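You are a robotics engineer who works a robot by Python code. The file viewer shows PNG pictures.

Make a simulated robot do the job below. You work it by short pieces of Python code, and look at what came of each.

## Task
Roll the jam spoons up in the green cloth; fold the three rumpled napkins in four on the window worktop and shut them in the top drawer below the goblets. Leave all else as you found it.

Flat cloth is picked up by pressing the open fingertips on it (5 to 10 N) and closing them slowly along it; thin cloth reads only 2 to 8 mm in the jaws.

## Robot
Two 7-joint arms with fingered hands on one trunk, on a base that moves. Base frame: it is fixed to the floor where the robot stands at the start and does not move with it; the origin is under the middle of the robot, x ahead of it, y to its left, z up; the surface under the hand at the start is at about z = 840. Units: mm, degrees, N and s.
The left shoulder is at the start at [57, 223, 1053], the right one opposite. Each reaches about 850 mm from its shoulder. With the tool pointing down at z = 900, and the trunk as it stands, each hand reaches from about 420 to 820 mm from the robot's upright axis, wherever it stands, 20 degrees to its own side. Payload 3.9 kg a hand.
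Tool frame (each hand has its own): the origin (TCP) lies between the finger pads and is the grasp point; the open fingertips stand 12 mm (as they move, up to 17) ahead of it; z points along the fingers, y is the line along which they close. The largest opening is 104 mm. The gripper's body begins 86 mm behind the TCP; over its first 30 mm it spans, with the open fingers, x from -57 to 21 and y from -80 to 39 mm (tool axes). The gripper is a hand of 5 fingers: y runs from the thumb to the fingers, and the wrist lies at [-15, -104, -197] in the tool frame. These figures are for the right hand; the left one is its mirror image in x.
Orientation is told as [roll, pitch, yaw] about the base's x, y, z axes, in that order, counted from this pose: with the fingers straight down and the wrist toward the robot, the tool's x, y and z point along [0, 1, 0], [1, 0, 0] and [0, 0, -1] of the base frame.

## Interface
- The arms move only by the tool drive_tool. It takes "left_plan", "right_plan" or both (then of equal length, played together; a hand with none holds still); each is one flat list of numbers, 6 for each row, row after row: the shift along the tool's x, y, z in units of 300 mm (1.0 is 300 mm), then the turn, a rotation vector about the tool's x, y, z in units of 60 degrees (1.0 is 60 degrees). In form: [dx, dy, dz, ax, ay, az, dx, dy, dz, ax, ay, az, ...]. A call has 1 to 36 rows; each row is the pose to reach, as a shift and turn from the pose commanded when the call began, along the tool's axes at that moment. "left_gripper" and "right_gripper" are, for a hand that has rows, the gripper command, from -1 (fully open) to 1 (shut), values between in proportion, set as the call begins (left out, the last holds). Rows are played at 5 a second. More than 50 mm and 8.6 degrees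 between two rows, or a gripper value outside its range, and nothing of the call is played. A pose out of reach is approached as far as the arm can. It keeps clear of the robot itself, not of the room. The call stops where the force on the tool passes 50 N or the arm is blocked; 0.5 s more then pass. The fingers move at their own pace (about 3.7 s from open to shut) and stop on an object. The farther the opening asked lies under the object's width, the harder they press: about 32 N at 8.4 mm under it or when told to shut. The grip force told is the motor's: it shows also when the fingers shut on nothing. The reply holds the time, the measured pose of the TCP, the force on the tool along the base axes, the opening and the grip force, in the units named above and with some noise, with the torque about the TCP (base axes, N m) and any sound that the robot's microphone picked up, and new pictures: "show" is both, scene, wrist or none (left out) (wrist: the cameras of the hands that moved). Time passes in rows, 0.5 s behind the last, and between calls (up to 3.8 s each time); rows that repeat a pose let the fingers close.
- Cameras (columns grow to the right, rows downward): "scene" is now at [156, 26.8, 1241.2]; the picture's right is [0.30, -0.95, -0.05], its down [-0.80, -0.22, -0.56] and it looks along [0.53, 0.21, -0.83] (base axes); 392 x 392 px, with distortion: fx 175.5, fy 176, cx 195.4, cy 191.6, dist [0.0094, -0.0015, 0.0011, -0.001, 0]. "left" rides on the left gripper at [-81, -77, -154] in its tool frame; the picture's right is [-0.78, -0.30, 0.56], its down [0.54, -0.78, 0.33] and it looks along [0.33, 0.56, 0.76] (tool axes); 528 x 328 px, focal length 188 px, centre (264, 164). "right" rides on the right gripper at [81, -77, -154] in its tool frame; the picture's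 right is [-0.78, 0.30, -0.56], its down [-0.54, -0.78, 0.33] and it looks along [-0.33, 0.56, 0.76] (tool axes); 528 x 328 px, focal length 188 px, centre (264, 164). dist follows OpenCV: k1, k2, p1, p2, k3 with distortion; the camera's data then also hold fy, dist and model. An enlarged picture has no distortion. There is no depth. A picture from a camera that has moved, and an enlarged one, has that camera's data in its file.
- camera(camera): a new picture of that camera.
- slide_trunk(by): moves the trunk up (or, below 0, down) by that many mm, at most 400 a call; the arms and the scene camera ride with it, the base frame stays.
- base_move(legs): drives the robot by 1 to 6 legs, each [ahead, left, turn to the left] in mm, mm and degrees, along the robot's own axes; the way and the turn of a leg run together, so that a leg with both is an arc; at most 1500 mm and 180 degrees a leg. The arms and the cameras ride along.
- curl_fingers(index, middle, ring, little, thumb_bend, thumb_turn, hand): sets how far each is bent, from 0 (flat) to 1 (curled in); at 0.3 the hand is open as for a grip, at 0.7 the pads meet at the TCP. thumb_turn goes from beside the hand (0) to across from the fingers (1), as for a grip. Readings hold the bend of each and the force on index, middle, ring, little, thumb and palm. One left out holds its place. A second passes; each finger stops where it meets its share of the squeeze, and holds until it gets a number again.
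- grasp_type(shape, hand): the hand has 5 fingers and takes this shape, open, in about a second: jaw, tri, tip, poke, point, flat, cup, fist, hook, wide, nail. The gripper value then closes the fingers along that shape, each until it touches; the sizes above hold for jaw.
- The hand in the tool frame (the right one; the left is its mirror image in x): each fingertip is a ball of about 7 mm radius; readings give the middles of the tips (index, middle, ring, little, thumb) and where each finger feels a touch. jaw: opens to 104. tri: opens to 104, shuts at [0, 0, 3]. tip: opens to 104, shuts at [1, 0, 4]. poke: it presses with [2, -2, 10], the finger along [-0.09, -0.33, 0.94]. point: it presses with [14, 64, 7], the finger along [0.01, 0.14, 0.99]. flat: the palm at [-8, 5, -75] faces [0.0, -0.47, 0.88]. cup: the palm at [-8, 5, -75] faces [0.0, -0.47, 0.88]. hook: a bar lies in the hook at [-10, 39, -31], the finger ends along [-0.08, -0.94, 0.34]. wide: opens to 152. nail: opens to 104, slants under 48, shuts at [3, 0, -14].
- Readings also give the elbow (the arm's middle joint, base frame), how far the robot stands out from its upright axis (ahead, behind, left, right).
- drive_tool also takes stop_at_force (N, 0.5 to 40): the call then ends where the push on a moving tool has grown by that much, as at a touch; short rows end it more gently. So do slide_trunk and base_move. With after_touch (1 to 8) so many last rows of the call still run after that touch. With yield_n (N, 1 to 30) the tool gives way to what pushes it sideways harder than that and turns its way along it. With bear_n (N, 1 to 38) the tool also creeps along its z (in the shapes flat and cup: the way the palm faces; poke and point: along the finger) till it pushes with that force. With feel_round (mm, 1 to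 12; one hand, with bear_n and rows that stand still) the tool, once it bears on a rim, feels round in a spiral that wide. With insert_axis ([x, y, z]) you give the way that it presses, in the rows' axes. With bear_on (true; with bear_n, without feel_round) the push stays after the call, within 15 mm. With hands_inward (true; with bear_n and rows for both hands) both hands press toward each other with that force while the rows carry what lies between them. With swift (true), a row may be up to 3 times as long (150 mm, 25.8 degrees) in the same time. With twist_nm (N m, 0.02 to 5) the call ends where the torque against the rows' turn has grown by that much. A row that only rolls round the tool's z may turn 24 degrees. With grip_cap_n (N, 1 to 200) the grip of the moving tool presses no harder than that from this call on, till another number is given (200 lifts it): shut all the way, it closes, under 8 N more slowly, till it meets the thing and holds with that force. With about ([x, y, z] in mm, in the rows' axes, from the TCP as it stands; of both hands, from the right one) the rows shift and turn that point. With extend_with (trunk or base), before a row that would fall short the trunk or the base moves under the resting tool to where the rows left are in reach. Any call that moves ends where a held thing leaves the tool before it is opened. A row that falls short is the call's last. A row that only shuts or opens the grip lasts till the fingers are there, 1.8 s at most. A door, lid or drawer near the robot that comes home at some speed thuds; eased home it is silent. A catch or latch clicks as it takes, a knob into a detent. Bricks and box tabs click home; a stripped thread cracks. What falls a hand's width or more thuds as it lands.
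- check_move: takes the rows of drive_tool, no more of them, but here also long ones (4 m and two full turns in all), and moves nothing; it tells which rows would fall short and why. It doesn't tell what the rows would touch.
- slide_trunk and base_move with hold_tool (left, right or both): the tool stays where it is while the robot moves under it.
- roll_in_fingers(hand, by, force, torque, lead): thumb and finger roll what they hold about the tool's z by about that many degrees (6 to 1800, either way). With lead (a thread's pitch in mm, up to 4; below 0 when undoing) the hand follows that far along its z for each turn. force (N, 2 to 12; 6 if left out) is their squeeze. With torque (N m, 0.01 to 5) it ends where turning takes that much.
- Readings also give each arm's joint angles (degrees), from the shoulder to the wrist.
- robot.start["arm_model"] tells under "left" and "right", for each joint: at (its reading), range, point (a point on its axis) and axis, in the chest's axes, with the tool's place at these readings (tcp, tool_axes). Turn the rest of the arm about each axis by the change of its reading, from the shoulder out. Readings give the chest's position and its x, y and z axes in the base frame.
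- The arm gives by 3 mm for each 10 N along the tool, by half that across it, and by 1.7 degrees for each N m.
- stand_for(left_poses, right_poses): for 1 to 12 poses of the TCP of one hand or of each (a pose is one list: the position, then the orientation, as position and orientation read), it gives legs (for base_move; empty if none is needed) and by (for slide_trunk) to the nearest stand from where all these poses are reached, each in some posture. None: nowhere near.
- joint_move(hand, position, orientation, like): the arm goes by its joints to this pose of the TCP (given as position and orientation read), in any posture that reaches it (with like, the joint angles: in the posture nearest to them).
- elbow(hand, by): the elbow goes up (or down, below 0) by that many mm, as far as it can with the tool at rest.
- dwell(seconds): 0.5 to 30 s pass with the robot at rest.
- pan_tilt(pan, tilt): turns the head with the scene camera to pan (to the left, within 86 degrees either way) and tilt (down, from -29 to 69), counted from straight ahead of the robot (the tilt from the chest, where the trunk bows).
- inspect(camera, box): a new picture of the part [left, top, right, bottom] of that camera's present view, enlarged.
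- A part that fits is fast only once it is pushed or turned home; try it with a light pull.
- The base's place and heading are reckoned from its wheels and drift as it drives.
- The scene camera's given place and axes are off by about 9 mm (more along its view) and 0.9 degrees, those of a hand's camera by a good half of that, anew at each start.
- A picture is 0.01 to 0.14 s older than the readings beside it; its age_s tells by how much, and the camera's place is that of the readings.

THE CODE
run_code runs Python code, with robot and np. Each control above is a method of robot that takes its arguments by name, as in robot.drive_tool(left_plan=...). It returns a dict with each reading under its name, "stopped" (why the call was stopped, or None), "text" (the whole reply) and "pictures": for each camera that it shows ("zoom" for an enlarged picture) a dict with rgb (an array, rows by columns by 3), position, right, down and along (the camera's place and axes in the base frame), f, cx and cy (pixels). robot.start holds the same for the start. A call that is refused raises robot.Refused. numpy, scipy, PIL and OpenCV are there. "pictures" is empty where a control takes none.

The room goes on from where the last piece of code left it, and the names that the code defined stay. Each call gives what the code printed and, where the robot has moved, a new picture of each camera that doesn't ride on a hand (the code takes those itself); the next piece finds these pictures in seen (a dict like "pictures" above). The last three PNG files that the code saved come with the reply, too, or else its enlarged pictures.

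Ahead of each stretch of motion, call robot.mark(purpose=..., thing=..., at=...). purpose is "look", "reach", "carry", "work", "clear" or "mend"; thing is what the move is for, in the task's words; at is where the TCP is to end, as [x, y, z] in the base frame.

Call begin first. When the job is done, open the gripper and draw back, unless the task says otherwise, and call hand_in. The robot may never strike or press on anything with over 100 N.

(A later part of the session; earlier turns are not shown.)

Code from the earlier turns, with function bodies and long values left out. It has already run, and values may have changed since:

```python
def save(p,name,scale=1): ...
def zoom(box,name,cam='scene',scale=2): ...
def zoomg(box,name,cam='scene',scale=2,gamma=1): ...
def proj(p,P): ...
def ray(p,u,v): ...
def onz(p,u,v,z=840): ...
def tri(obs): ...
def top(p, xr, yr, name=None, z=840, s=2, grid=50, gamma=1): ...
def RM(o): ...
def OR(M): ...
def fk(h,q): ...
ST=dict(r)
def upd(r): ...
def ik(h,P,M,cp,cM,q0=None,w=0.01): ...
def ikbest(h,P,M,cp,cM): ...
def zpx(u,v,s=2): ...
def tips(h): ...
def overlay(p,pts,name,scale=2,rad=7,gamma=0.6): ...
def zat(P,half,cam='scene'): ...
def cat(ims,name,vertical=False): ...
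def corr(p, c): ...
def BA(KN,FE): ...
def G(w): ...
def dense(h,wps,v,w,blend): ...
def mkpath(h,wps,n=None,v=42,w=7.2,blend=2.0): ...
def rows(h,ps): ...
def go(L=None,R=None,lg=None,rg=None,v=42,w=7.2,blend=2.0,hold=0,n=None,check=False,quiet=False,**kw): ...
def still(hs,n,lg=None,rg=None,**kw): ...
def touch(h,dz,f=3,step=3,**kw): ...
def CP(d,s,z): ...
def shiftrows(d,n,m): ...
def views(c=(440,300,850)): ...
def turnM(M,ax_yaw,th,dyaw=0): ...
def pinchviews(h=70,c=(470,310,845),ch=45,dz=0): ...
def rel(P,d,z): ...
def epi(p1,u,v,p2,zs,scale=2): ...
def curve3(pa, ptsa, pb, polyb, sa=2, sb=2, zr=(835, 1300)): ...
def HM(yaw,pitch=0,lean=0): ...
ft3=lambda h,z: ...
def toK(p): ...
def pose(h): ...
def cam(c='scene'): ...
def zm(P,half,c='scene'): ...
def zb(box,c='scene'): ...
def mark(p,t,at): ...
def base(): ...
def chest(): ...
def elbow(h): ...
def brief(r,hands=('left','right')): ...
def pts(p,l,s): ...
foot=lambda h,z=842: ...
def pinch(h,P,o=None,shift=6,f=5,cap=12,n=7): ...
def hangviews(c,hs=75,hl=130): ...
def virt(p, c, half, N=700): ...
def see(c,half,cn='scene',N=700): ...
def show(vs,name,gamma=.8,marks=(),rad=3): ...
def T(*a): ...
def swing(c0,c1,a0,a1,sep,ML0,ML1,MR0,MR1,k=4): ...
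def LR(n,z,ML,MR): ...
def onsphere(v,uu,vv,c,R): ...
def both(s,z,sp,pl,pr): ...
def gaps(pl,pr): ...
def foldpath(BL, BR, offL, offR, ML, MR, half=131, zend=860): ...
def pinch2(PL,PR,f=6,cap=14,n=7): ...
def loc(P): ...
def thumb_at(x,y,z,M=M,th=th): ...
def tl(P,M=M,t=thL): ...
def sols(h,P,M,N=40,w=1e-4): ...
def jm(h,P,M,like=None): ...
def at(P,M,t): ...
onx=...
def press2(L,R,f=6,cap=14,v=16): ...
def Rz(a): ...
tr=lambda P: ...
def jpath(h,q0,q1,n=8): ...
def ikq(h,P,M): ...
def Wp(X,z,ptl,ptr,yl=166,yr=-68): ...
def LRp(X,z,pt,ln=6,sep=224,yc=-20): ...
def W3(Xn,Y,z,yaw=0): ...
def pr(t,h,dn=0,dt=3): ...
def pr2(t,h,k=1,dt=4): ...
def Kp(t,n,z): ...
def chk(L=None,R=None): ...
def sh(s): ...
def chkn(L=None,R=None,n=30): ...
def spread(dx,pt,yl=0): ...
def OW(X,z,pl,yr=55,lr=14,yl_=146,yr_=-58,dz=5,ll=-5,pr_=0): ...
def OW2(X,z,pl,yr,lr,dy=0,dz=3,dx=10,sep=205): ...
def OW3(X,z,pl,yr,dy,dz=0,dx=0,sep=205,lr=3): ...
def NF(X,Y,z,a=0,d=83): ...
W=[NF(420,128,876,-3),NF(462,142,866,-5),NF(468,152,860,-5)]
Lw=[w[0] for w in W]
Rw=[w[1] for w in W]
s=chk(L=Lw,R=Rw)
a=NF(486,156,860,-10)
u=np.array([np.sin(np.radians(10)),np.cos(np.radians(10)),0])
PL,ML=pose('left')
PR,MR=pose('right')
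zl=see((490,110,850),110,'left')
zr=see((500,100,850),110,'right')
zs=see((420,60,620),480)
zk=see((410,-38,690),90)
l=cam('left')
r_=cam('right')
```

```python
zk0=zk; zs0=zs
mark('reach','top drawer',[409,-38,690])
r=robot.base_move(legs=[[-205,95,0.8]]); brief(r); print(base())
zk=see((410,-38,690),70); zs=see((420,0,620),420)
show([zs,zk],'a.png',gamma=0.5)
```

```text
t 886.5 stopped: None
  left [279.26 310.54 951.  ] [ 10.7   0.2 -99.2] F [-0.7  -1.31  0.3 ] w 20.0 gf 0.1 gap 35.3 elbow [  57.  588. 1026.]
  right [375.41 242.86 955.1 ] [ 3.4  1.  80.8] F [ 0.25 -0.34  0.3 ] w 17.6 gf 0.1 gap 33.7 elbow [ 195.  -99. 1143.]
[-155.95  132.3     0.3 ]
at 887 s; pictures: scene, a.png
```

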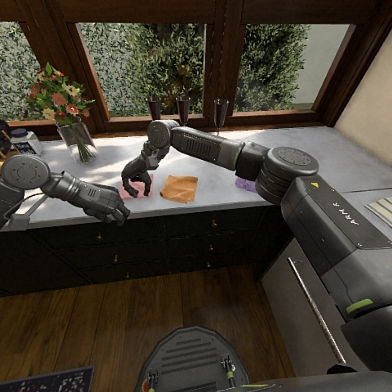

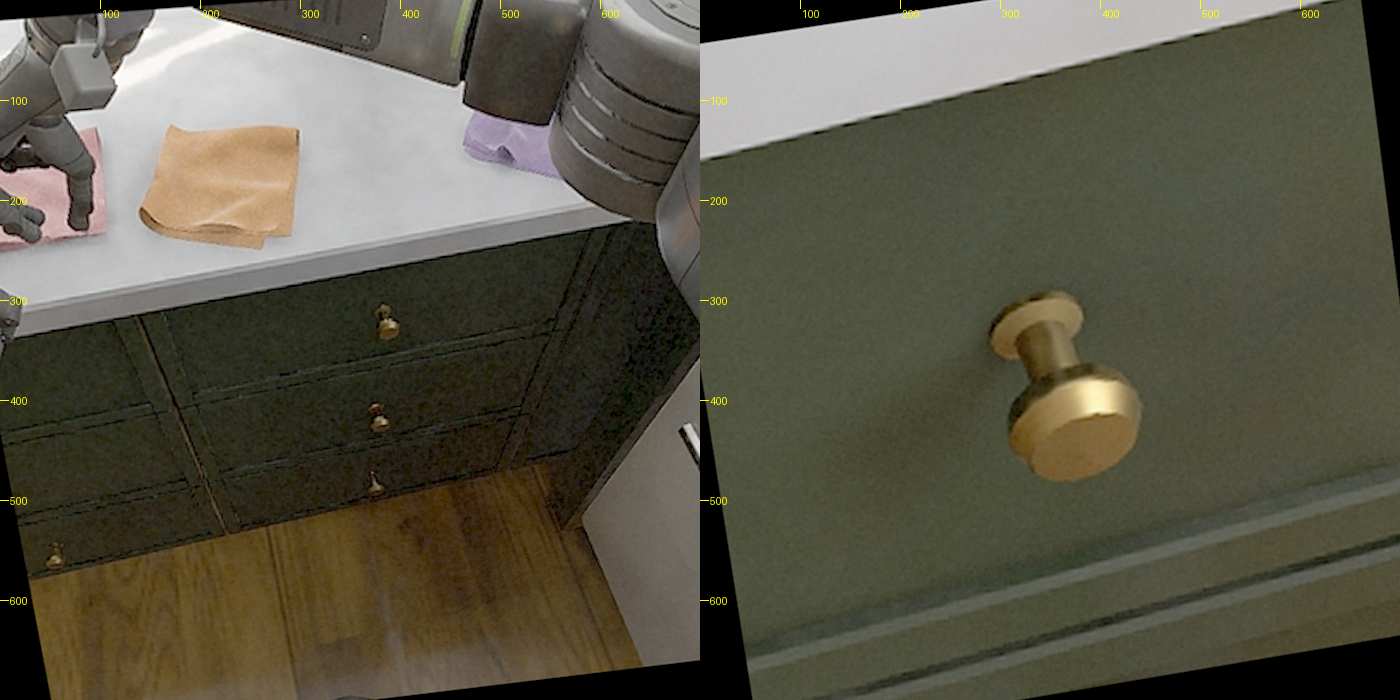

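```python
Kf=T((zk0,370,437),(zk,384,447)); Kb=T((zk0,347,328),(zk,336,324)); print(Kf,Kb)
KN=Kb[0]+[-12,0,0]
for ln in(-60,-50):
    MK=HM(90,0,ln)
    Rw=[(np.array([320,130,930.]),HM(85,0,-15)),(np.array([300,10,800.]),HM(90,0,ln*0.75)),(KN+[-65,0,8],MK),(KN,MK)]
    print(ln,chk(R=Rw)); print(chkn(R=Rw+[(KN+[-150,0,0],MK),(KN+[-300,0,0],MK)]))
sc=cam('scene'); print(sc['position'])
print('front corners',onx(zs,137,317,Kb[0][0]),onx(zs,180,407,Kb[0][0]),onx(zs,610,227,Kb[0][0]),onx(zs,566,332,Kb[0][0]))
```

```text
(array([386.12, -37.33, 688.82]), array([0.3, 0.3])) (array([416.04, -38.01, 690.62]), array([0.8, 0.8]))
-60 14 rows; every row is in reach
30 rows; every row is in reach
-50 14 rows; every row is in reach
30 rows; every row is in reach
[ -51.55  119.65 1373.23]
front corners [416.04 218.34 768.47] [416.04 211.84 578.84] [ 416.04 -292.18  760.99] [ 416.04 -294.06  556.57]
at 887 s; pictures: scene
```

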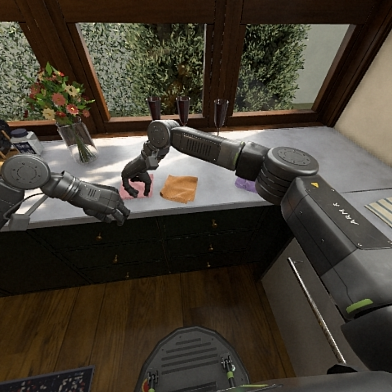

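```python
KN=np.array([401,-37.7,691.])
MK=HM(90,0,-70)
Rw=[(np.array([320,130,930.]),HM(85,0,-15)),(np.array([295,10,800.]),HM(90,0,-48)),(KN+[-62,0,8],MK)]
print(chkn(R=Rw+[(KN,MK),(KN+[-150,0,0],HM(90,0,-62)),(KN+[-340,0,0],HM(90,0,-52))]))
Lw=[(np.array([275,330,965.]),HM(-100,0,10)),(np.array([270,345,975.]),HM(-110,-8,8)),(np.array([265,350,980.]),HM(-120,-20,5))]
s=chk(L=Lw,R=Rw); print(s)
if 'every row' in s:
    r=go(L=Lw,R=Rw,rg=G(46))
    zr=see((400,-38,690),55,'right'); zk=see((400,-38,690),70)
    show([zr,zk],'a.png',gamma=0.5,marks=[Kf[0],Kb[0]],rad=1.5)
    show([cam('left')],'b.png',gamma=0.6)
```

```text
30 rows; every row is in reach
13 rows; every row is in reach
t 890.3 stopped: None
  left [264.38 349.43 980.6 ] [   4.9  -19.9 -119.8] F [-0.32 -1.47  0.5 ] w 20.0 gf 0.1 gap 35.3 elbow [  71.  582. 1037.]
  right [338.72 -37.08 699.2 ] [-69.9  -0.2  89.9] F [ 0.08 -0.11 -0.2 ] w 44.3 gf 0.0 gap 61.8 elbow [ -90. -275.  894.]
at 890 s; pictures: scene, a.png, b.png
```

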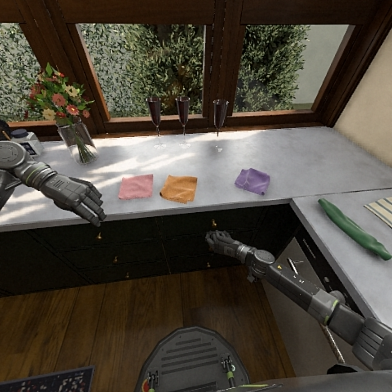

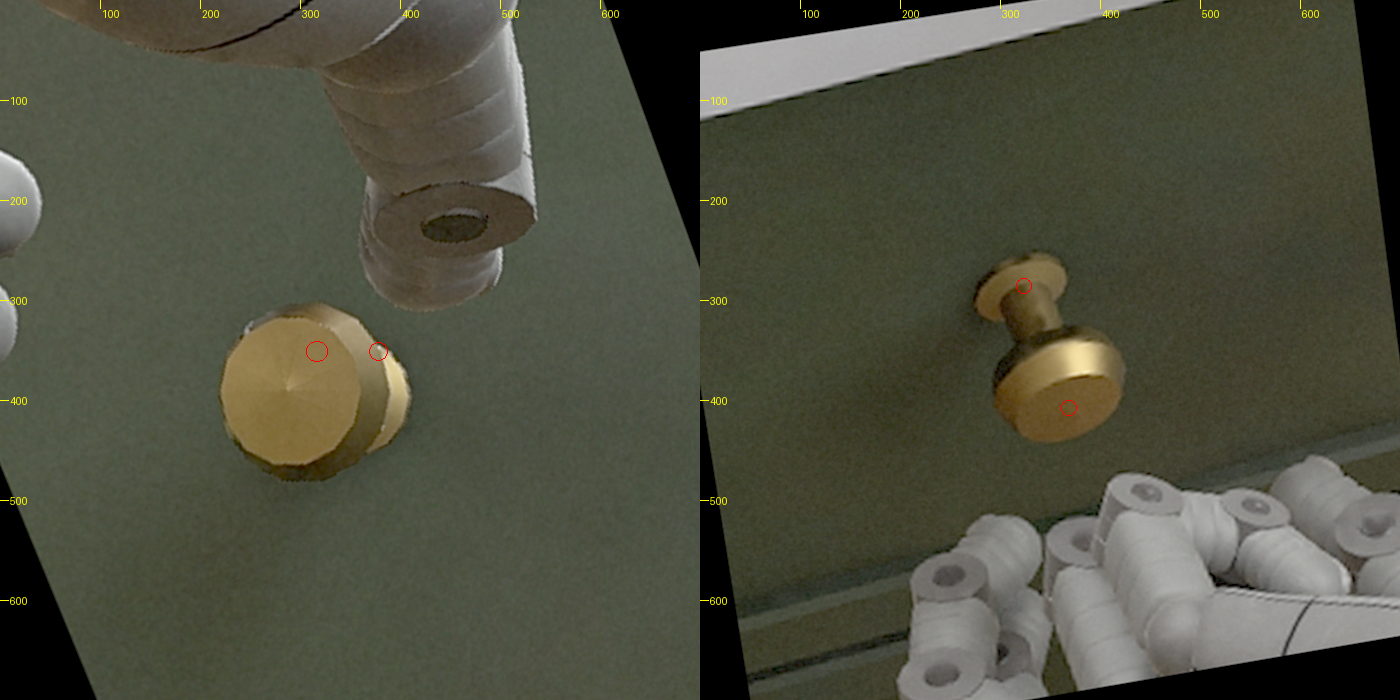

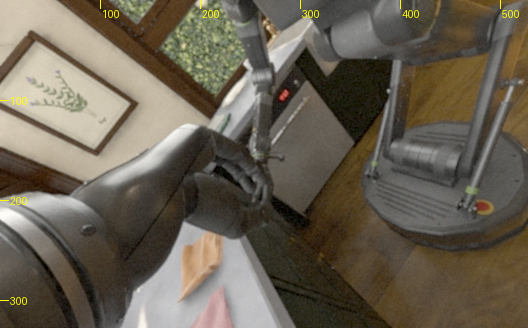

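```python
print(T((zr,290,390),(zk,362,409)), onx(zr,290,390,386), onx(zr,355,397,414))
l=cam('left')
zt=see((-100,132,750),330,'left')
b0=base()
mk=[np.array([b0[0]+dx,b0[1],z]) for dx in(0,100,200) for z in(600,700,800,900)]
show([zt],'a.png',gamma=0.6,marks=mk,rad=5)
print(zt['position'])
sc=cam('scene')
mk=[np.array([x,-347,885.]) for x in(-100,0,100,200,300,375)]
zs=see((100,-300,850),450)
show([zs],'b.png',gamma=0.6,marks=mk+[elbow('right')],rad=6)
```

```text
(array([388.05, -34.71, 684.15]), array([2.4, 2.4])) [386.   -33.14 683.18] [414.   -34.5  683.03]
[ 243.96  508.61 1089.17]
at 890 s; pictures: a.png, b.png
```

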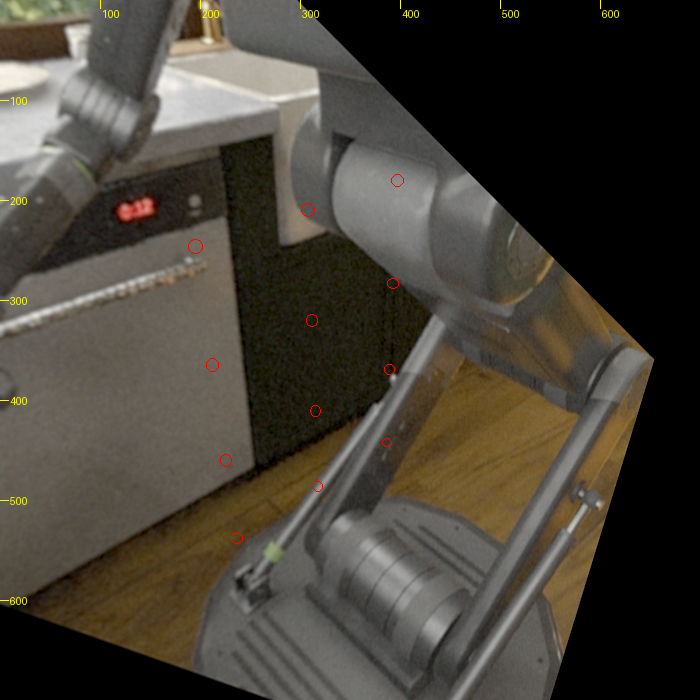

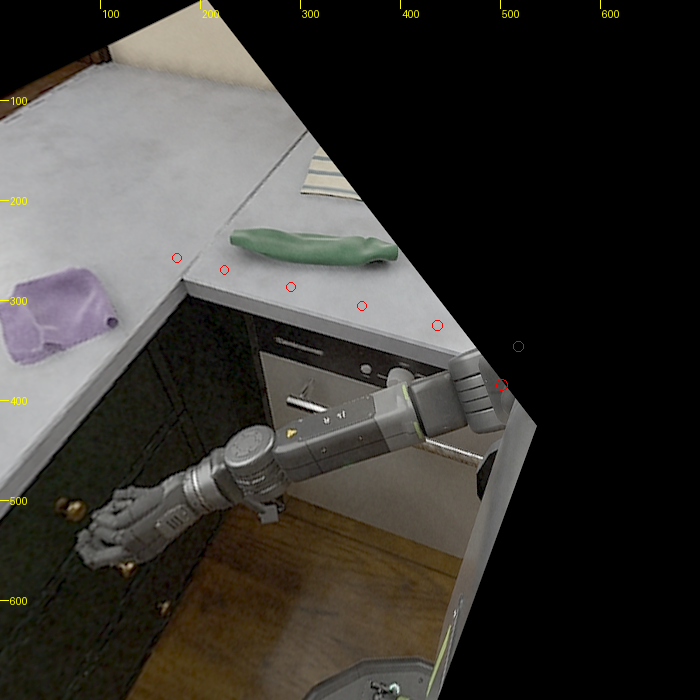

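```python
KN=np.array([401,-34.5,686.])
r=go(R=[(KN+[-35,0,1],MK),(KN,MK)],v=14,stop_at_force=5)
zr=see((400,-35,686),50,'right'); zk=see((400,-35,686),60)
show([zr,zk],'a.png',gamma=0.5)
print(np.round(tips('right'),1)[[0,1,4]])
```

```text
t 893.5 stopped: None
  right [400.64 -34.6  686.6 ] [-70.3   0.3  90. ] F [-1.7   0.15 -0.2 ] w 44.3 gf 0.1 gap 61.8 elbow [ -38. -245.  889.]
  >> right_touch: [-, [-13.5, 29.3, 12.0], -, -, -]
[[402.   -4.2 677. ]
 [407.9  -4.8 694.5]
 [404.3 -65.4 685.5]]
at 893 s; pictures: scene, a.png
```

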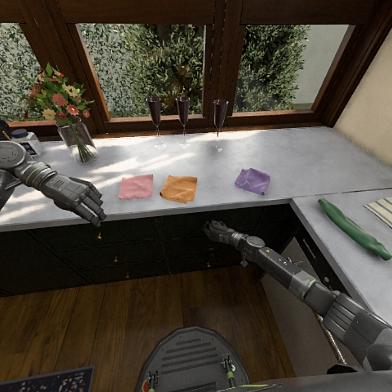

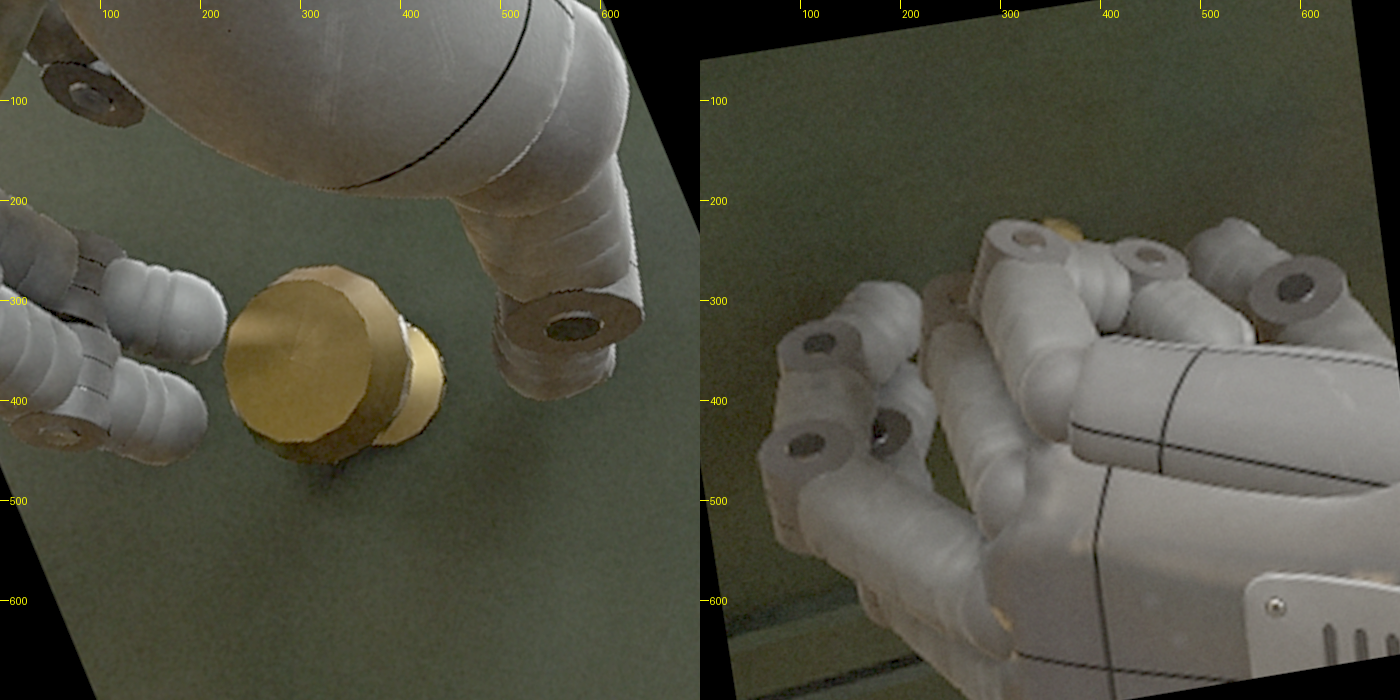

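```python
PR,MR=pose('right')
r=go(R=[(PR+[-2,0,0],None)],n=2,hold=7,rg=1,grip_cap_n=30)
print(np.round(tips('right'),1)[[0,1,4]])
mark('work','top drawer',[100,-35,686])
PR,MR=pose('right')
r=go(R=[(PR+[-120,0,0],HM(90,0,-66))],v=14,yield_n=4,stop_at_force=38)
print(r['text'][:0]); 
zr=see(tuple(pose('right')[0]),60,'right'); zs=see((400,-35,700),330)
show([zr,zs],'a.png',gamma=0.5)
```

```text
t 897.4 stopped: None
  right [405.37 -37.52 689.6 ] [-70.8   0.4  89.3] F [ 8.62 -1.88  3.  ] w 5.4 gf 30.4 gap 27.1 elbow [ -38. -244.  888.]
  >> right_touch: [[10.3, 14.5, -1.9], [-3.8, 7.1, -7.0], -, -, [-0.2, -8.5, -1.4]]
[[406.6 -22.4 678.5]
 [406.9 -44.8 700. ]
 [405.4 -47.6 688.3]]
t 902.7 stopped: None
  right [287.25 -37.87 689.3 ] [-66.2   0.2  89.9] F [13.4   2.47  0.1 ] w 4.9 gf 29.7 gap 28.3 elbow [-121. -293.  905.]
  >> right_touch: [[8.5, 16.6, -1.2], [-4.7, 8.6, -6.7], -, -, [-0.3, -7.5, -2.6]]
at 903 s; pictures: scene, a.png
```

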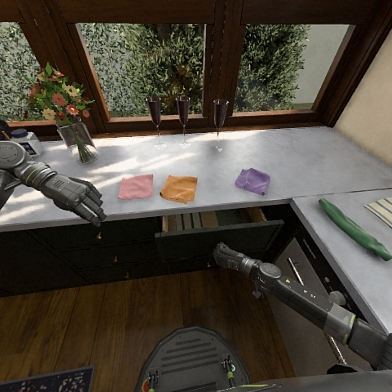

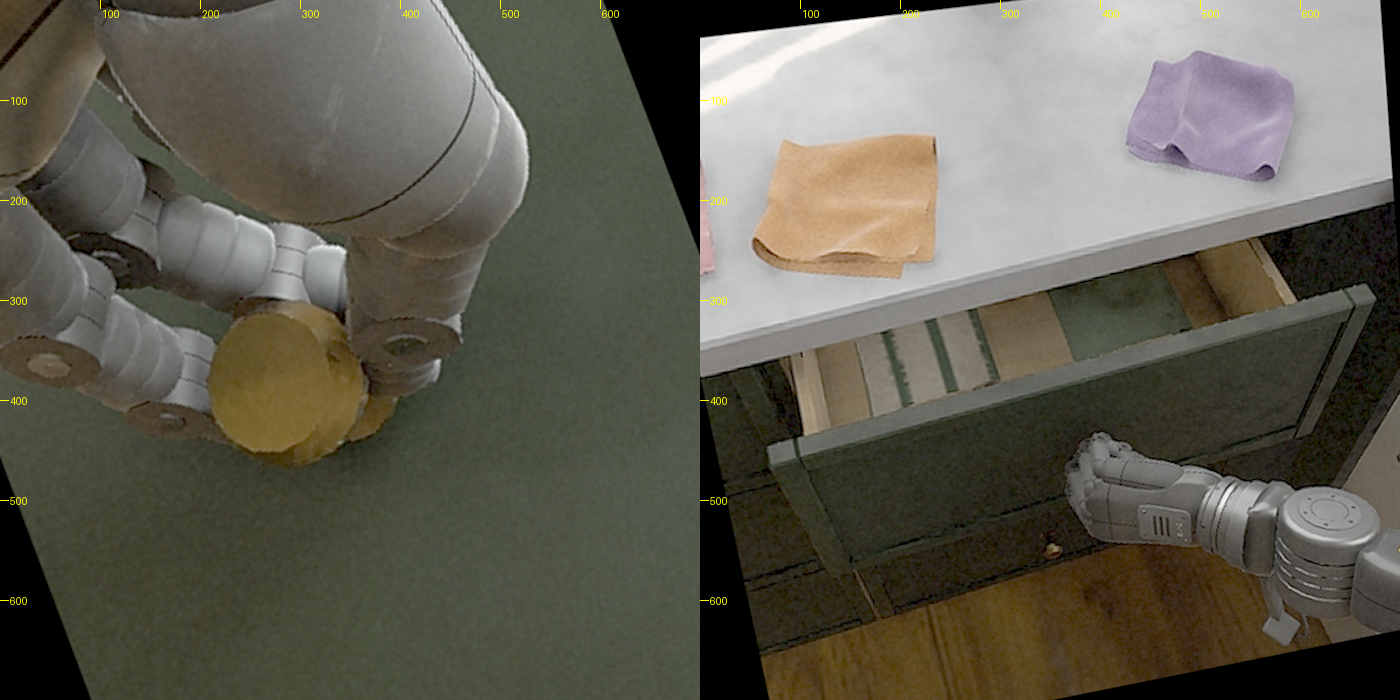

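```python
r=robot.elbow(hand='right',by=60); brief(r,('right',))
PR,MR=pose('right')
Rw=[(PR+[-130,0,0],HM(90,0,-60))]
print(chk(R=Rw))
r=go(R=Rw,v=16,yield_n=4,stop_at_force=25)
zs=see((350,-35,680),330)
show([zs],'a.png',gamma=0.5)
```

```text
t 905.5 stopped: None
  right [287.23 -37.97 689.3 ] [-66.2  -0.   89.8] F [11.49  1.84 -2.4 ] w 4.9 gf 30.2 gap 28.3 elbow [ -54. -331.  954.]
  >> right_touch: [[9.4, 17.2, -0.5], [-3.8, 8.5, -7.3], -, -, [-0.1, -6.9, -1.2]]
6 rows; every row is in reach
t 911.4 stopped: None
  right [158.69 -37.08 689.1 ] [-61.3   0.4  88.2] F [12.96  3.55 -2.  ] w 5.1 gf 30.1 gap 27.8 elbow [-116. -359.  975.]
  >> right_touch: [[8.9, 17.0, -1.1], [-8.6, -8.0, 1.0], -, -, [0.5, -7.3, -3.6]]
at 911 s; pictures: scene, a.png
```

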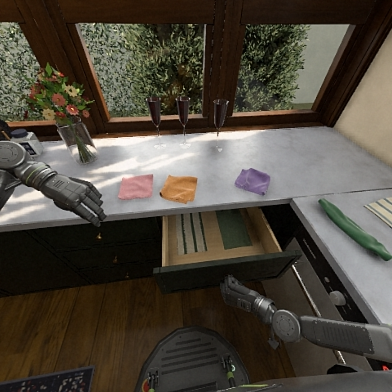

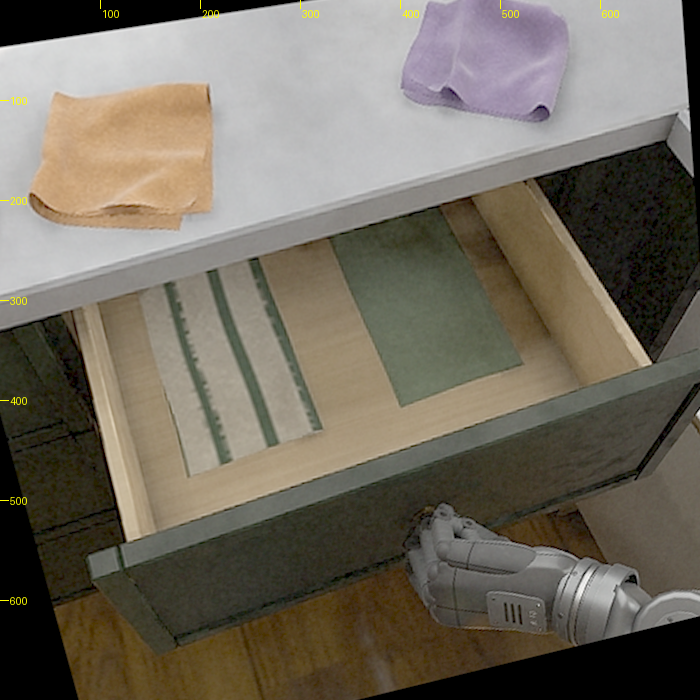

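```python
zl=see((300,-35,680),300,'left')
show([zl],'b.png',gamma=0.5)
top(zs,(100,560),(-330,250),'a.png',z=600,s=1.8,grid=50,gamma=0.5)
print(zl['position'],zs['position'])
for nm,uv in dict(fl_top_out=(88,555),fl_top_in=(123,544),wallL_front=(140,538),wallL_back=(90,307),wallR_front=(645,366),wallR_back=(531,181)).items():
    print(nm,np.round(onz(zs,*uv,810)),np.round(onz(zs,*uv,770)))
```

```text
[ 244.97  508.66 1088.57] [ -52.14  118.42 1373.92]
fl_top_out [186. 215. 810.] [203. 221. 770.]
fl_top_in [185. 191. 810.] [202. 196. 770.]
wallL_front [185. 179. 810.] [202. 184. 770.]
wallL_back [385. 171. 810.] [416. 175. 770.]
wallR_front [ 181. -210.  810.] [ 198. -233.  770.]
wallR_back [ 380. -216.  810.] [ 410. -239.  770.]
at 911 s; pictures: b.png, a.png
```

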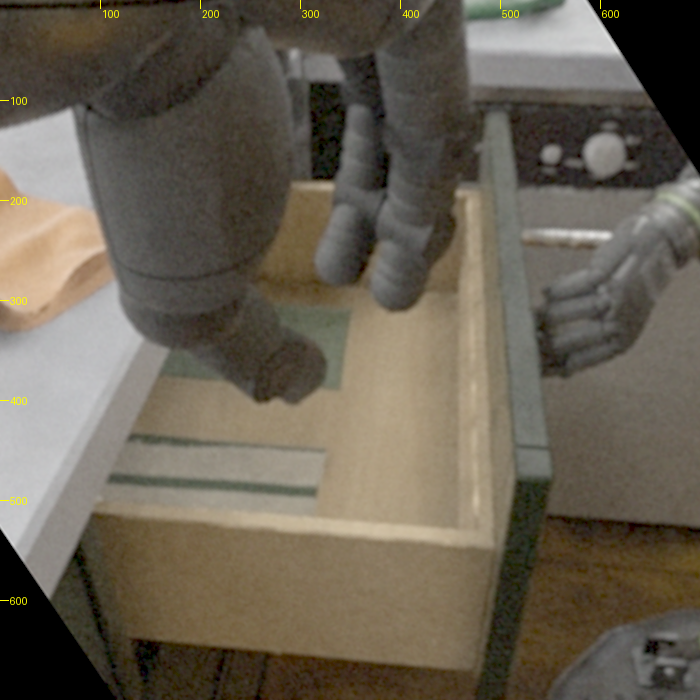

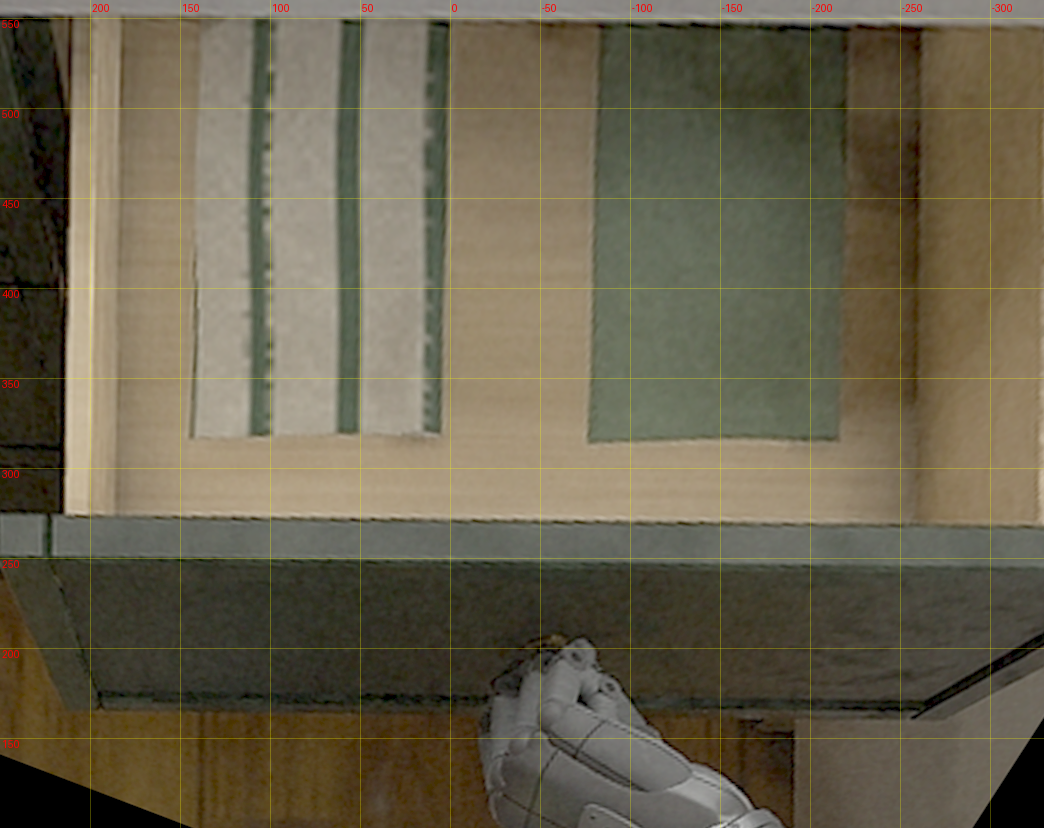

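```python
a=T((zs,322,430),(zl,325,452)); print('striped nr',a)
b=T((zs,400,406),(zl,340,389)); print('green nl',b)
c=T((zs,522,365),(zl,350,311)); print('green nr',c)
print('front top L',T((zs,88,556),(zl,517,477)))
zf=a[0][2]
print('floor front',onz(zl,425,295,zf),onz(zl,457,292,zf),'floor right',onz(zs,580,385,zf),onz(zs,475,200,zf), 'floor left',onz(zs,158,530,zf),onz(zs,100,305,zf))
for z in(720,735,750,765):
    print(z,'L wall top',np.round(onz(zl,300,522,z)),np.round(onz(zs,115,420,z)),' R wall top',np.round(onz(zl,400,187,z)),np.round(onz(zs,590,275,z)),'front wall',np.round(onz(zl,478,400,z)))
```

```text
striped nr (array([318.23,   6.45, 597.63]), array([1., 1.]))
green nl (array([313.78, -75.66, 601.95]), array([0.6, 0.6]))
green nr (array([ 317.02, -215.24,  596.97]), array([0.8, 0.8]))
front top L (array([190.15, 217.4 , 796.23]), array([1., 1.]))
floor front [ 236.32 -255.88  597.63] [ 200.18 -265.86  597.63] floor right [ 273.07 -259.42  597.63] [ 539.05 -265.79  597.63] floor left [276.13 184.62 597.63] [547.93 180.43 597.63]
720 L wall top [307. 193. 720.] [332. 184. 720.]  R wall top [ 270. -274.  720.] [ 323. -266.  720.] front wall [197.  69. 720.]
735 L wall top [304. 206. 735.] [323. 183. 735.]  R wall top [ 269. -242.  735.] [ 315. -258.  735.] front wall [199.  87. 735.]
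750 L wall top [302. 219. 750.] [314. 181. 750.]  R wall top [ 268. -211.  750.] [ 306. -249.  750.] front wall [201. 105. 750.]
765 L wall top [299. 232. 765.] [306. 180. 765.]  R wall top [ 267. -179.  765.] [ 297. -240.  765.] front wall [203. 123. 765.]
at 911 s; pictures: none, as the robot has not moved
```

```python
PR,MR=pose('right')
Rw=[(PR+[-115,0,0],HM(89,0,-55))]
s=chk(R=Rw); print(s)
if 'every row' in s:
    r=go(R=Rw,v=14,yield_n=4,stop_at_force=14)
    zs=see((280,-35,680),360)
    show([zs],'a.png',gamma=0.5)
```

```text
5 rows; every row is in reach
t 916.5 stopped: None
  right [ 43.55 -35.74 688.8 ] [-56.    0.2  87.4] F [12.68  2.37 -3.5 ] w 5.1 gf 29.8 gap 27.8 elbow [-155. -371.  996.]
  >> right_touch: [[9.7, 16.7, -1.0], [-9.9, -9.5, 2.5], -, -, [0.0, -6.5, -3.0]]
at 917 s; pictures: scene, a.png
```

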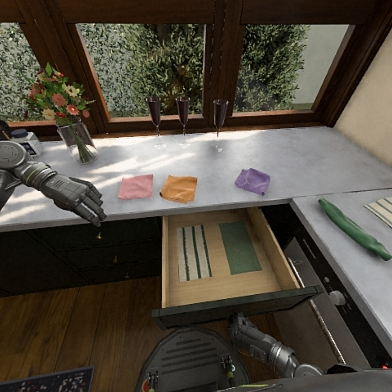

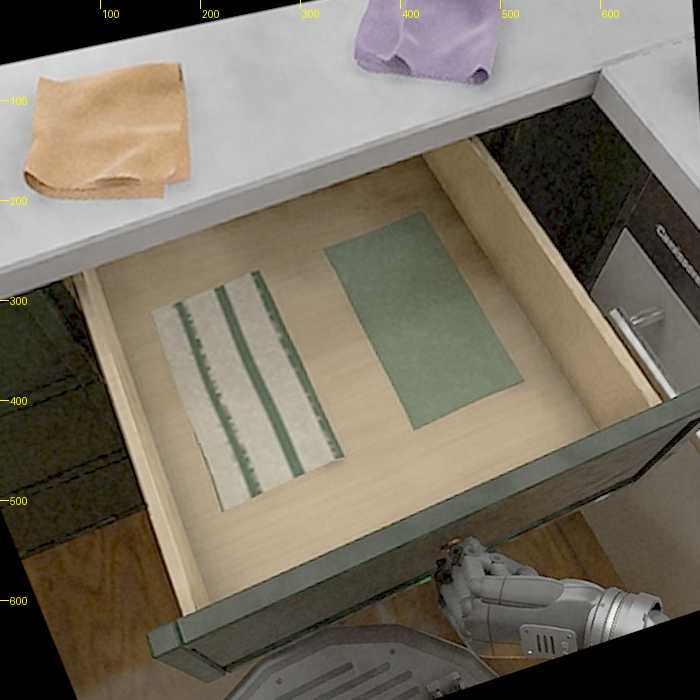

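```python
PR,MR=pose('right')
mark('clear','top drawer',[0,-40,750])
r=go(R=[(PR+[2,0,0],None)],n=2,hold=5,rg=G(46),quiet=True)
PR,MR=pose('right')
s=chk(R=[(PR+[-25,0,8],None),(PR+[-48,-5,25],HM(88,0,-62))]); print(s)
if 'every row' in s:
    r=go(R=[(PR+[-25,0,8],None),(PR+[-48,-5,25],HM(88,0,-62))],v=20,stop_at_force=8)
    r=robot.slide_trunk(by=60); brief(r); print(chest(),base())
    zs=see((150,-35,720),300); zt=see((-60,132,800),300,'left')
    b0=base(); mk=[np.array([b0[0]+dx,b0[1],z]) for dx in(0,100) for z in(700,800,900)]
    show([zs,zt],'a.png',gamma=0.5,marks=mk,rad=5)
```

```text
4 rows; every row is in reach
t 923.8 stopped: None
  right [-11.83 -39.7  713.3 ] [-61.9   0.   87.9] F [-0.04 -0.3  -0.2 ] w 47.0 gf 0.0 gap 60.8 elbow [-176. -375. 1008.]
t 925.2 stopped: None
  left [ 262.8   349.66 1040.4 ] [   5.2  -19.9 -120. ] F [-0.39 -1.96  0.8 ] w 20.0 gf 0.0 gap 35.3 elbow [  75.  539. 1060.]
  right [-12.27 -39.94 772.3 ] [-61.9   0.   87.9] F [ 0.06 -0.31 -0.1 ] w 46.7 gf 0.2 gap 60.8 elbow [-242. -364. 1073.]
(array([-185.18,  134.19, 1223.4 ]), array([[ 1.  , -0.  ,  0.01],
       [ 0.  ,  1.  , -0.  ],
       [-0.01,  0.  ,  1.  ]])) [-155.95  132.3     0.3 ]
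at 925 s; pictures: scene, a.png
```

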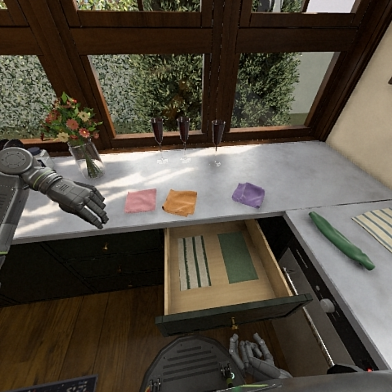

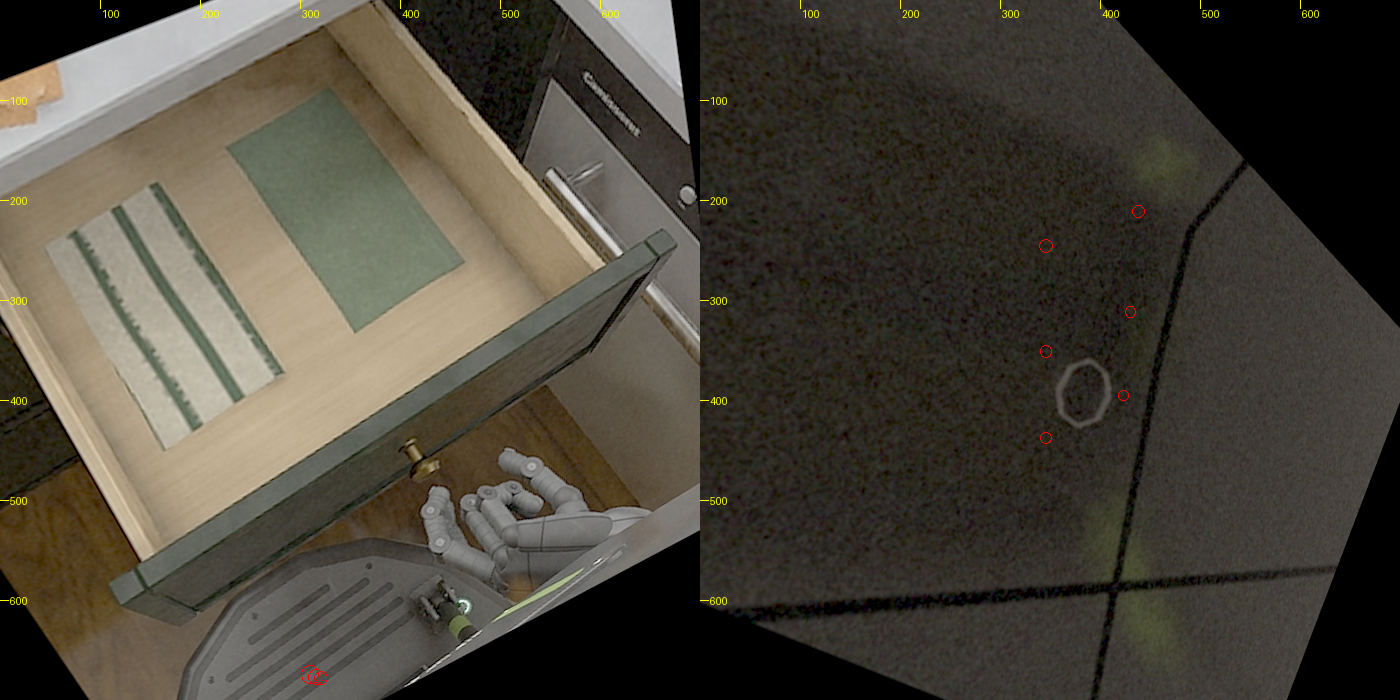

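```python
Rw=[(np.array([-5,-85,865.]),HM(88,0,-70)),(np.array([140,-120,895.]),HM(86,0,-52)),(np.array([320,20,940.]),HM(78,0,-18)),(np.array([440,185,940.]),HM(70,0,3))]
Lw=[(np.array([290,345,1025.]),HM(-114,-10,7)),(np.array([325,330,995.]),HM(-110,-3,9)),(np.array([350,290,965.]),HM(-110,0,11)),(np.array([358,225,940.]),HM(-110,0,11))]
s=chk(L=Lw,R=Rw); print(s)
print(ST['left_joint angles'],ST['right_joint angles'])
```

```text
19 rows; right hand would fall short: row 13, 14, 15, 16, 17, 18, 19 (row 13: joint 2, 5 at its end (1 is at the shoulder); short by 40.0 mm and 6.0 degrees; another posture of the arm reaches the last pose; with extend_with the robot looks for a place from which the rows are in reach)
[50.2, 34.6, -21.0, 79.9, 109.1, -114.9, -77.0] [-36.6, 59.5, -52.5, 120.0, 71.9, 34.5, -130.2]
at 925 s; pictures: scene
```

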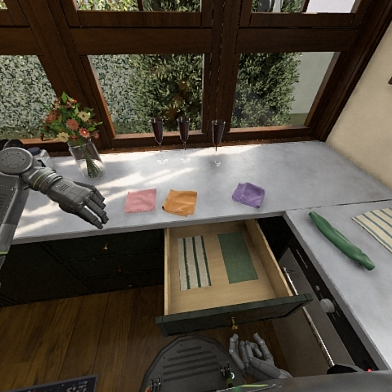

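```python
print(robot.start['arm_model']['right']['range'],robot.start['arm_model']['left']['range'])
x=ikq('right',np.array([440,185,940.]),HM(70,0,3)); print(x)
x=ikq('left',np.array([358,225,940.]),HM(-110,0,11)); print(x)
print(chk(L=Lw))
print(chkn(L=Lw+[(np.array([358,220,855.]),HM(-110,0,11)),(np.array([358,220,1010.]),HM(-100,0,11)),(np.array([180,0,990.]),HM(-90,0,11)),(np.array([180,-60,730.]),HM(-90,0,11)),(np.array([180,180,615.]),HM(-90,0,11))]))
```

```text
[[-66.0, 170.0], [-23.0, 147.0], [-147.0, 147.0], [2.0, 144.0], [-164.0, 164.0], [-115.0, 115.0], [-172.0, 172.0]] [[-66.0, 170.0], [-23.0, 147.0], [-147.0, 147.0], [2.0, 144.0], [-164.0, 164.0], [-115.0, 115.0], [-172.0, 172.0]]
[ 74.   2. -68.  41.  89. -63. -39.] err 0.0 margin 25 elbow [ 171.  -83. 1140.]
[ 70.  31. -71.  74. 103. -72. -79.] err 0.0 margin 43 elbow [ 127.  509. 1127.]
8 rows; every row is in reach
30 rows; every row is in reach
at 925 s; pictures: scene
```

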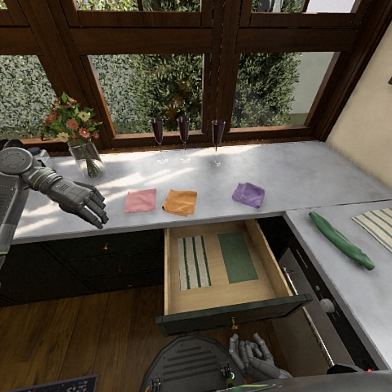

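```python
end=(np.array([425,170,940.]),HM(70,0,3))
cands=[[(np.array([0,-85,865.]),HM(88,0,-65)),(np.array([170,-110,880.]),HM(80,0,-30)),(np.array([300,-40,920.]),HM(72,0,0)),end],
 [(np.array([0,-85,865.]),HM(80,0,-65)),(np.array([170,-100,880.]),HM(55,0,-35)),(np.array([300,0,920.]),HM(50,0,-5)),end],
 [(np.array([0,-85,865.]),HM(88,0,-65)),(np.array([170,-100,870.]),HM(90,15,-25)),(np.array([300,0,920.]),HM(80,10,0)),end],
 [(np.array([0,-85,865.]),HM(88,0,-65)),(np.array([170,-60,880.]),HM(85,-20,-35)),(np.array([300,50,920.]),HM(75,-15,0)),end],
 [(np.array([0,-70,865.]),HM(88,0,-65)),(np.array([130,-60,860.]),HM(80,0,-15)),(np.array([280,20,920.]),HM(72,0,3)),end]]
for c_ in cands: print(sh(chk(R=c_)))
```

```text
row 15, 16, 17, 18, 19, 20 (row 15: joint 1, 2 at its end (1 is at the shoulder); short by 43.0 mm and 1.0 degrees; another posture of the arm reaches
row 6, 7, 8, 9, 10, 11, 12, 13, 14, 15, 16, 17, 18, 19, 20 (row 6: joint 4 at its end (1 is at the shoulder); short by 6.0 mm and 2.0 degrees; another
row 6, 7, 8, 9, 10, 11, 12, 13, 14, 15, 16, 17, 18, 19, 20 (row 6: joint 4 at its end (1 is at the shoulder); short by 6.0 mm and 2.0 degrees; another
OK
row 7, 8, 9, 10, 11, 12, 13, 14, 15, 16, 17, 18, 19, 20, 21 (row 7: joint 4 at its end (1 is at the shoulder); short by 18.0 mm and 7.0 degrees; anoth
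at 925 s; pictures: scene
```

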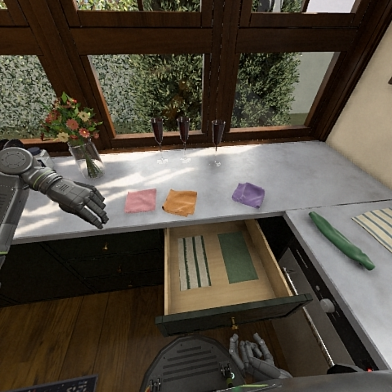

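```python
Rw=cands[3]; Lw[-1]=(np.array([343,212,940.]),HM(-110,0,11))
mark('reach','orange napkin',[497,178,858])
s=chk(L=Lw,R=Rw); print(s)
if 'every row' in s:
    r=go(L=Lw,R=Rw,lg=G(34),rg=G(34))
    print(ST['left_joint angles'],ST['right_joint angles'])
    r=robot.base_move(legs=[[150,-36,0]]); brief(r); print(base())
    zl=see((510,150,850),95,'left'); zr=see((530,130,850),100,'right')
    show([zl,zr],'a.png',gamma=0.7)
    top(zr,(400,640),(-10,230),'b.png',z=848,s=3.5,grid=25,gamma=0.7)
```

```text
19 rows; every row is in reach
t 930.3 stopped: None
  left [344.39 212.17 939.3 ] [  10.6    0.  -110.3] F [-0.42 -1.45  0.5 ] w 34.6 gf 0.0 gap 49.7 elbow [ 113.  478. 1060.]
  right [426.09 169.88 940.4 ] [ 3.1  0.  70.1] F [ 0.14 -0.42  0.1 ] w 33.5 gf 0.1 gap 49.4 elbow [ 159.  -99. 1097.]
[55.8, 23.8, -46.0, 79.1, 84.3, -86.4, -73.5] [65.8, 4.8, -50.9, 53.0, 71.0, -71.4, -35.3]
t 932.5 stopped: None
  left [489.18 177.54 939.6 ] [  10.7    0.  -110.2] F [-0.63 -2.23  0.8 ] w 34.6 gf 0.1 gap 49.7 elbow [ 257.  443. 1060.]
  right [570.83 135.57 940.8 ] [ 3.1  0.  70.2] F [ 0.35 -0.36  0.2 ] w 33.5 gf 0.1 gap 49.4 elbow [ 305. -134. 1096.]
[-13.91 100.91   0.5 ]
at 933 s; pictures: scene, a.png, b.png
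```

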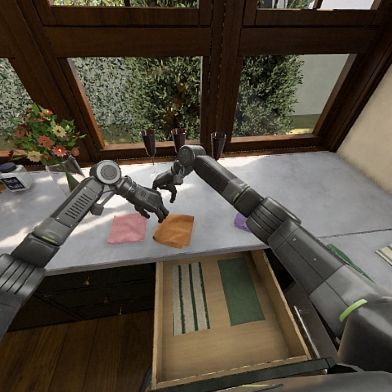

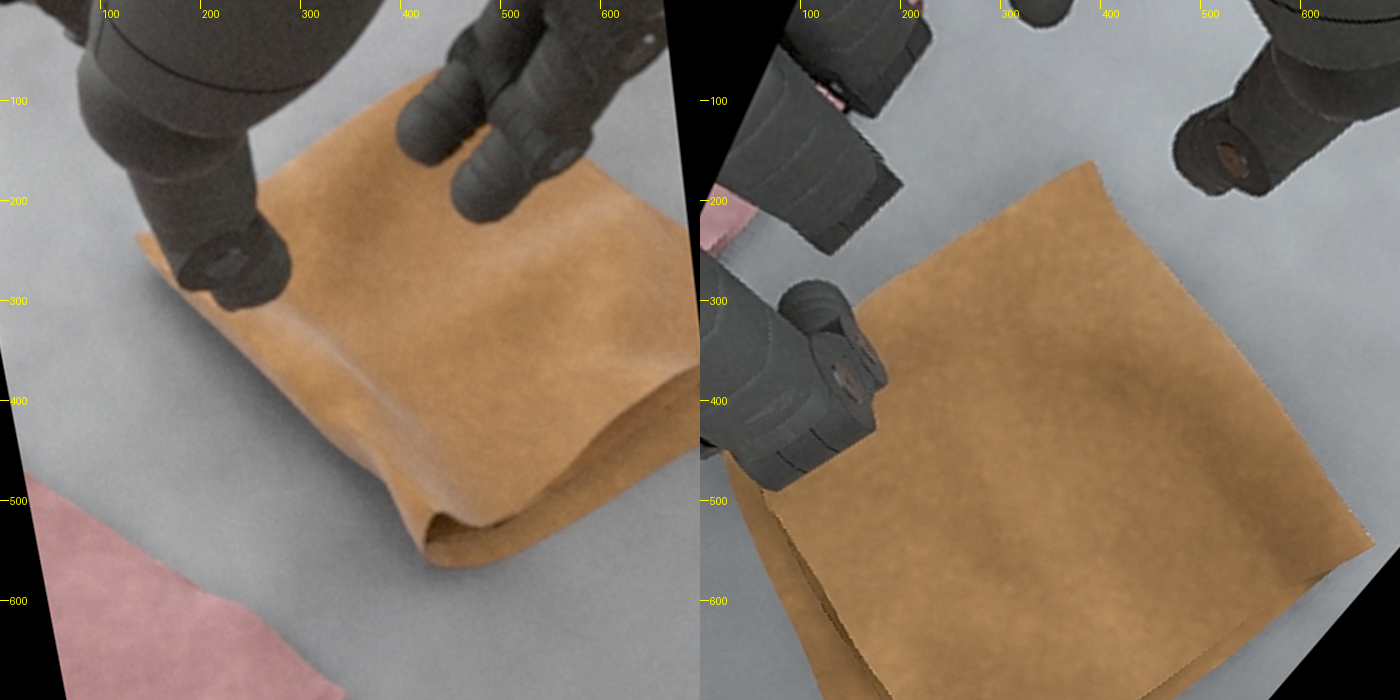

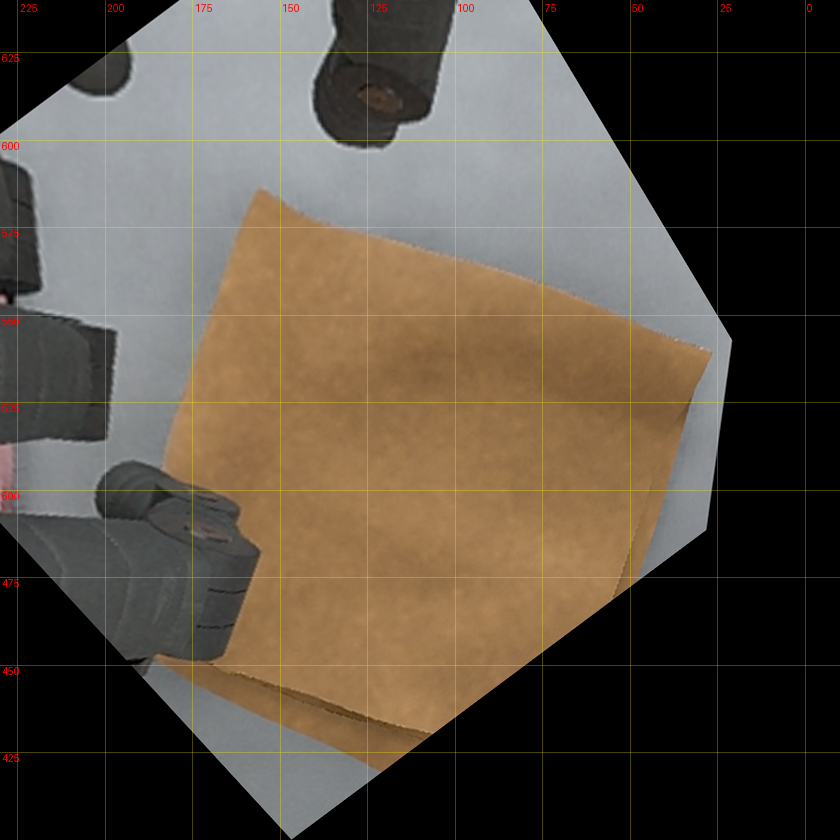

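```python
print('vertex',T((zl,136,236),(zr,392,160)))
zs=see((490,170,855),70); zl2=see((480,185,855),45,'left')
show([zs,zl2],'a.png',gamma=0.6)
```

```text
vertex (array([582.28, 153.51, 855.89]), array([0.5, 0.5]))
at 933 s; pictures: a.png
```

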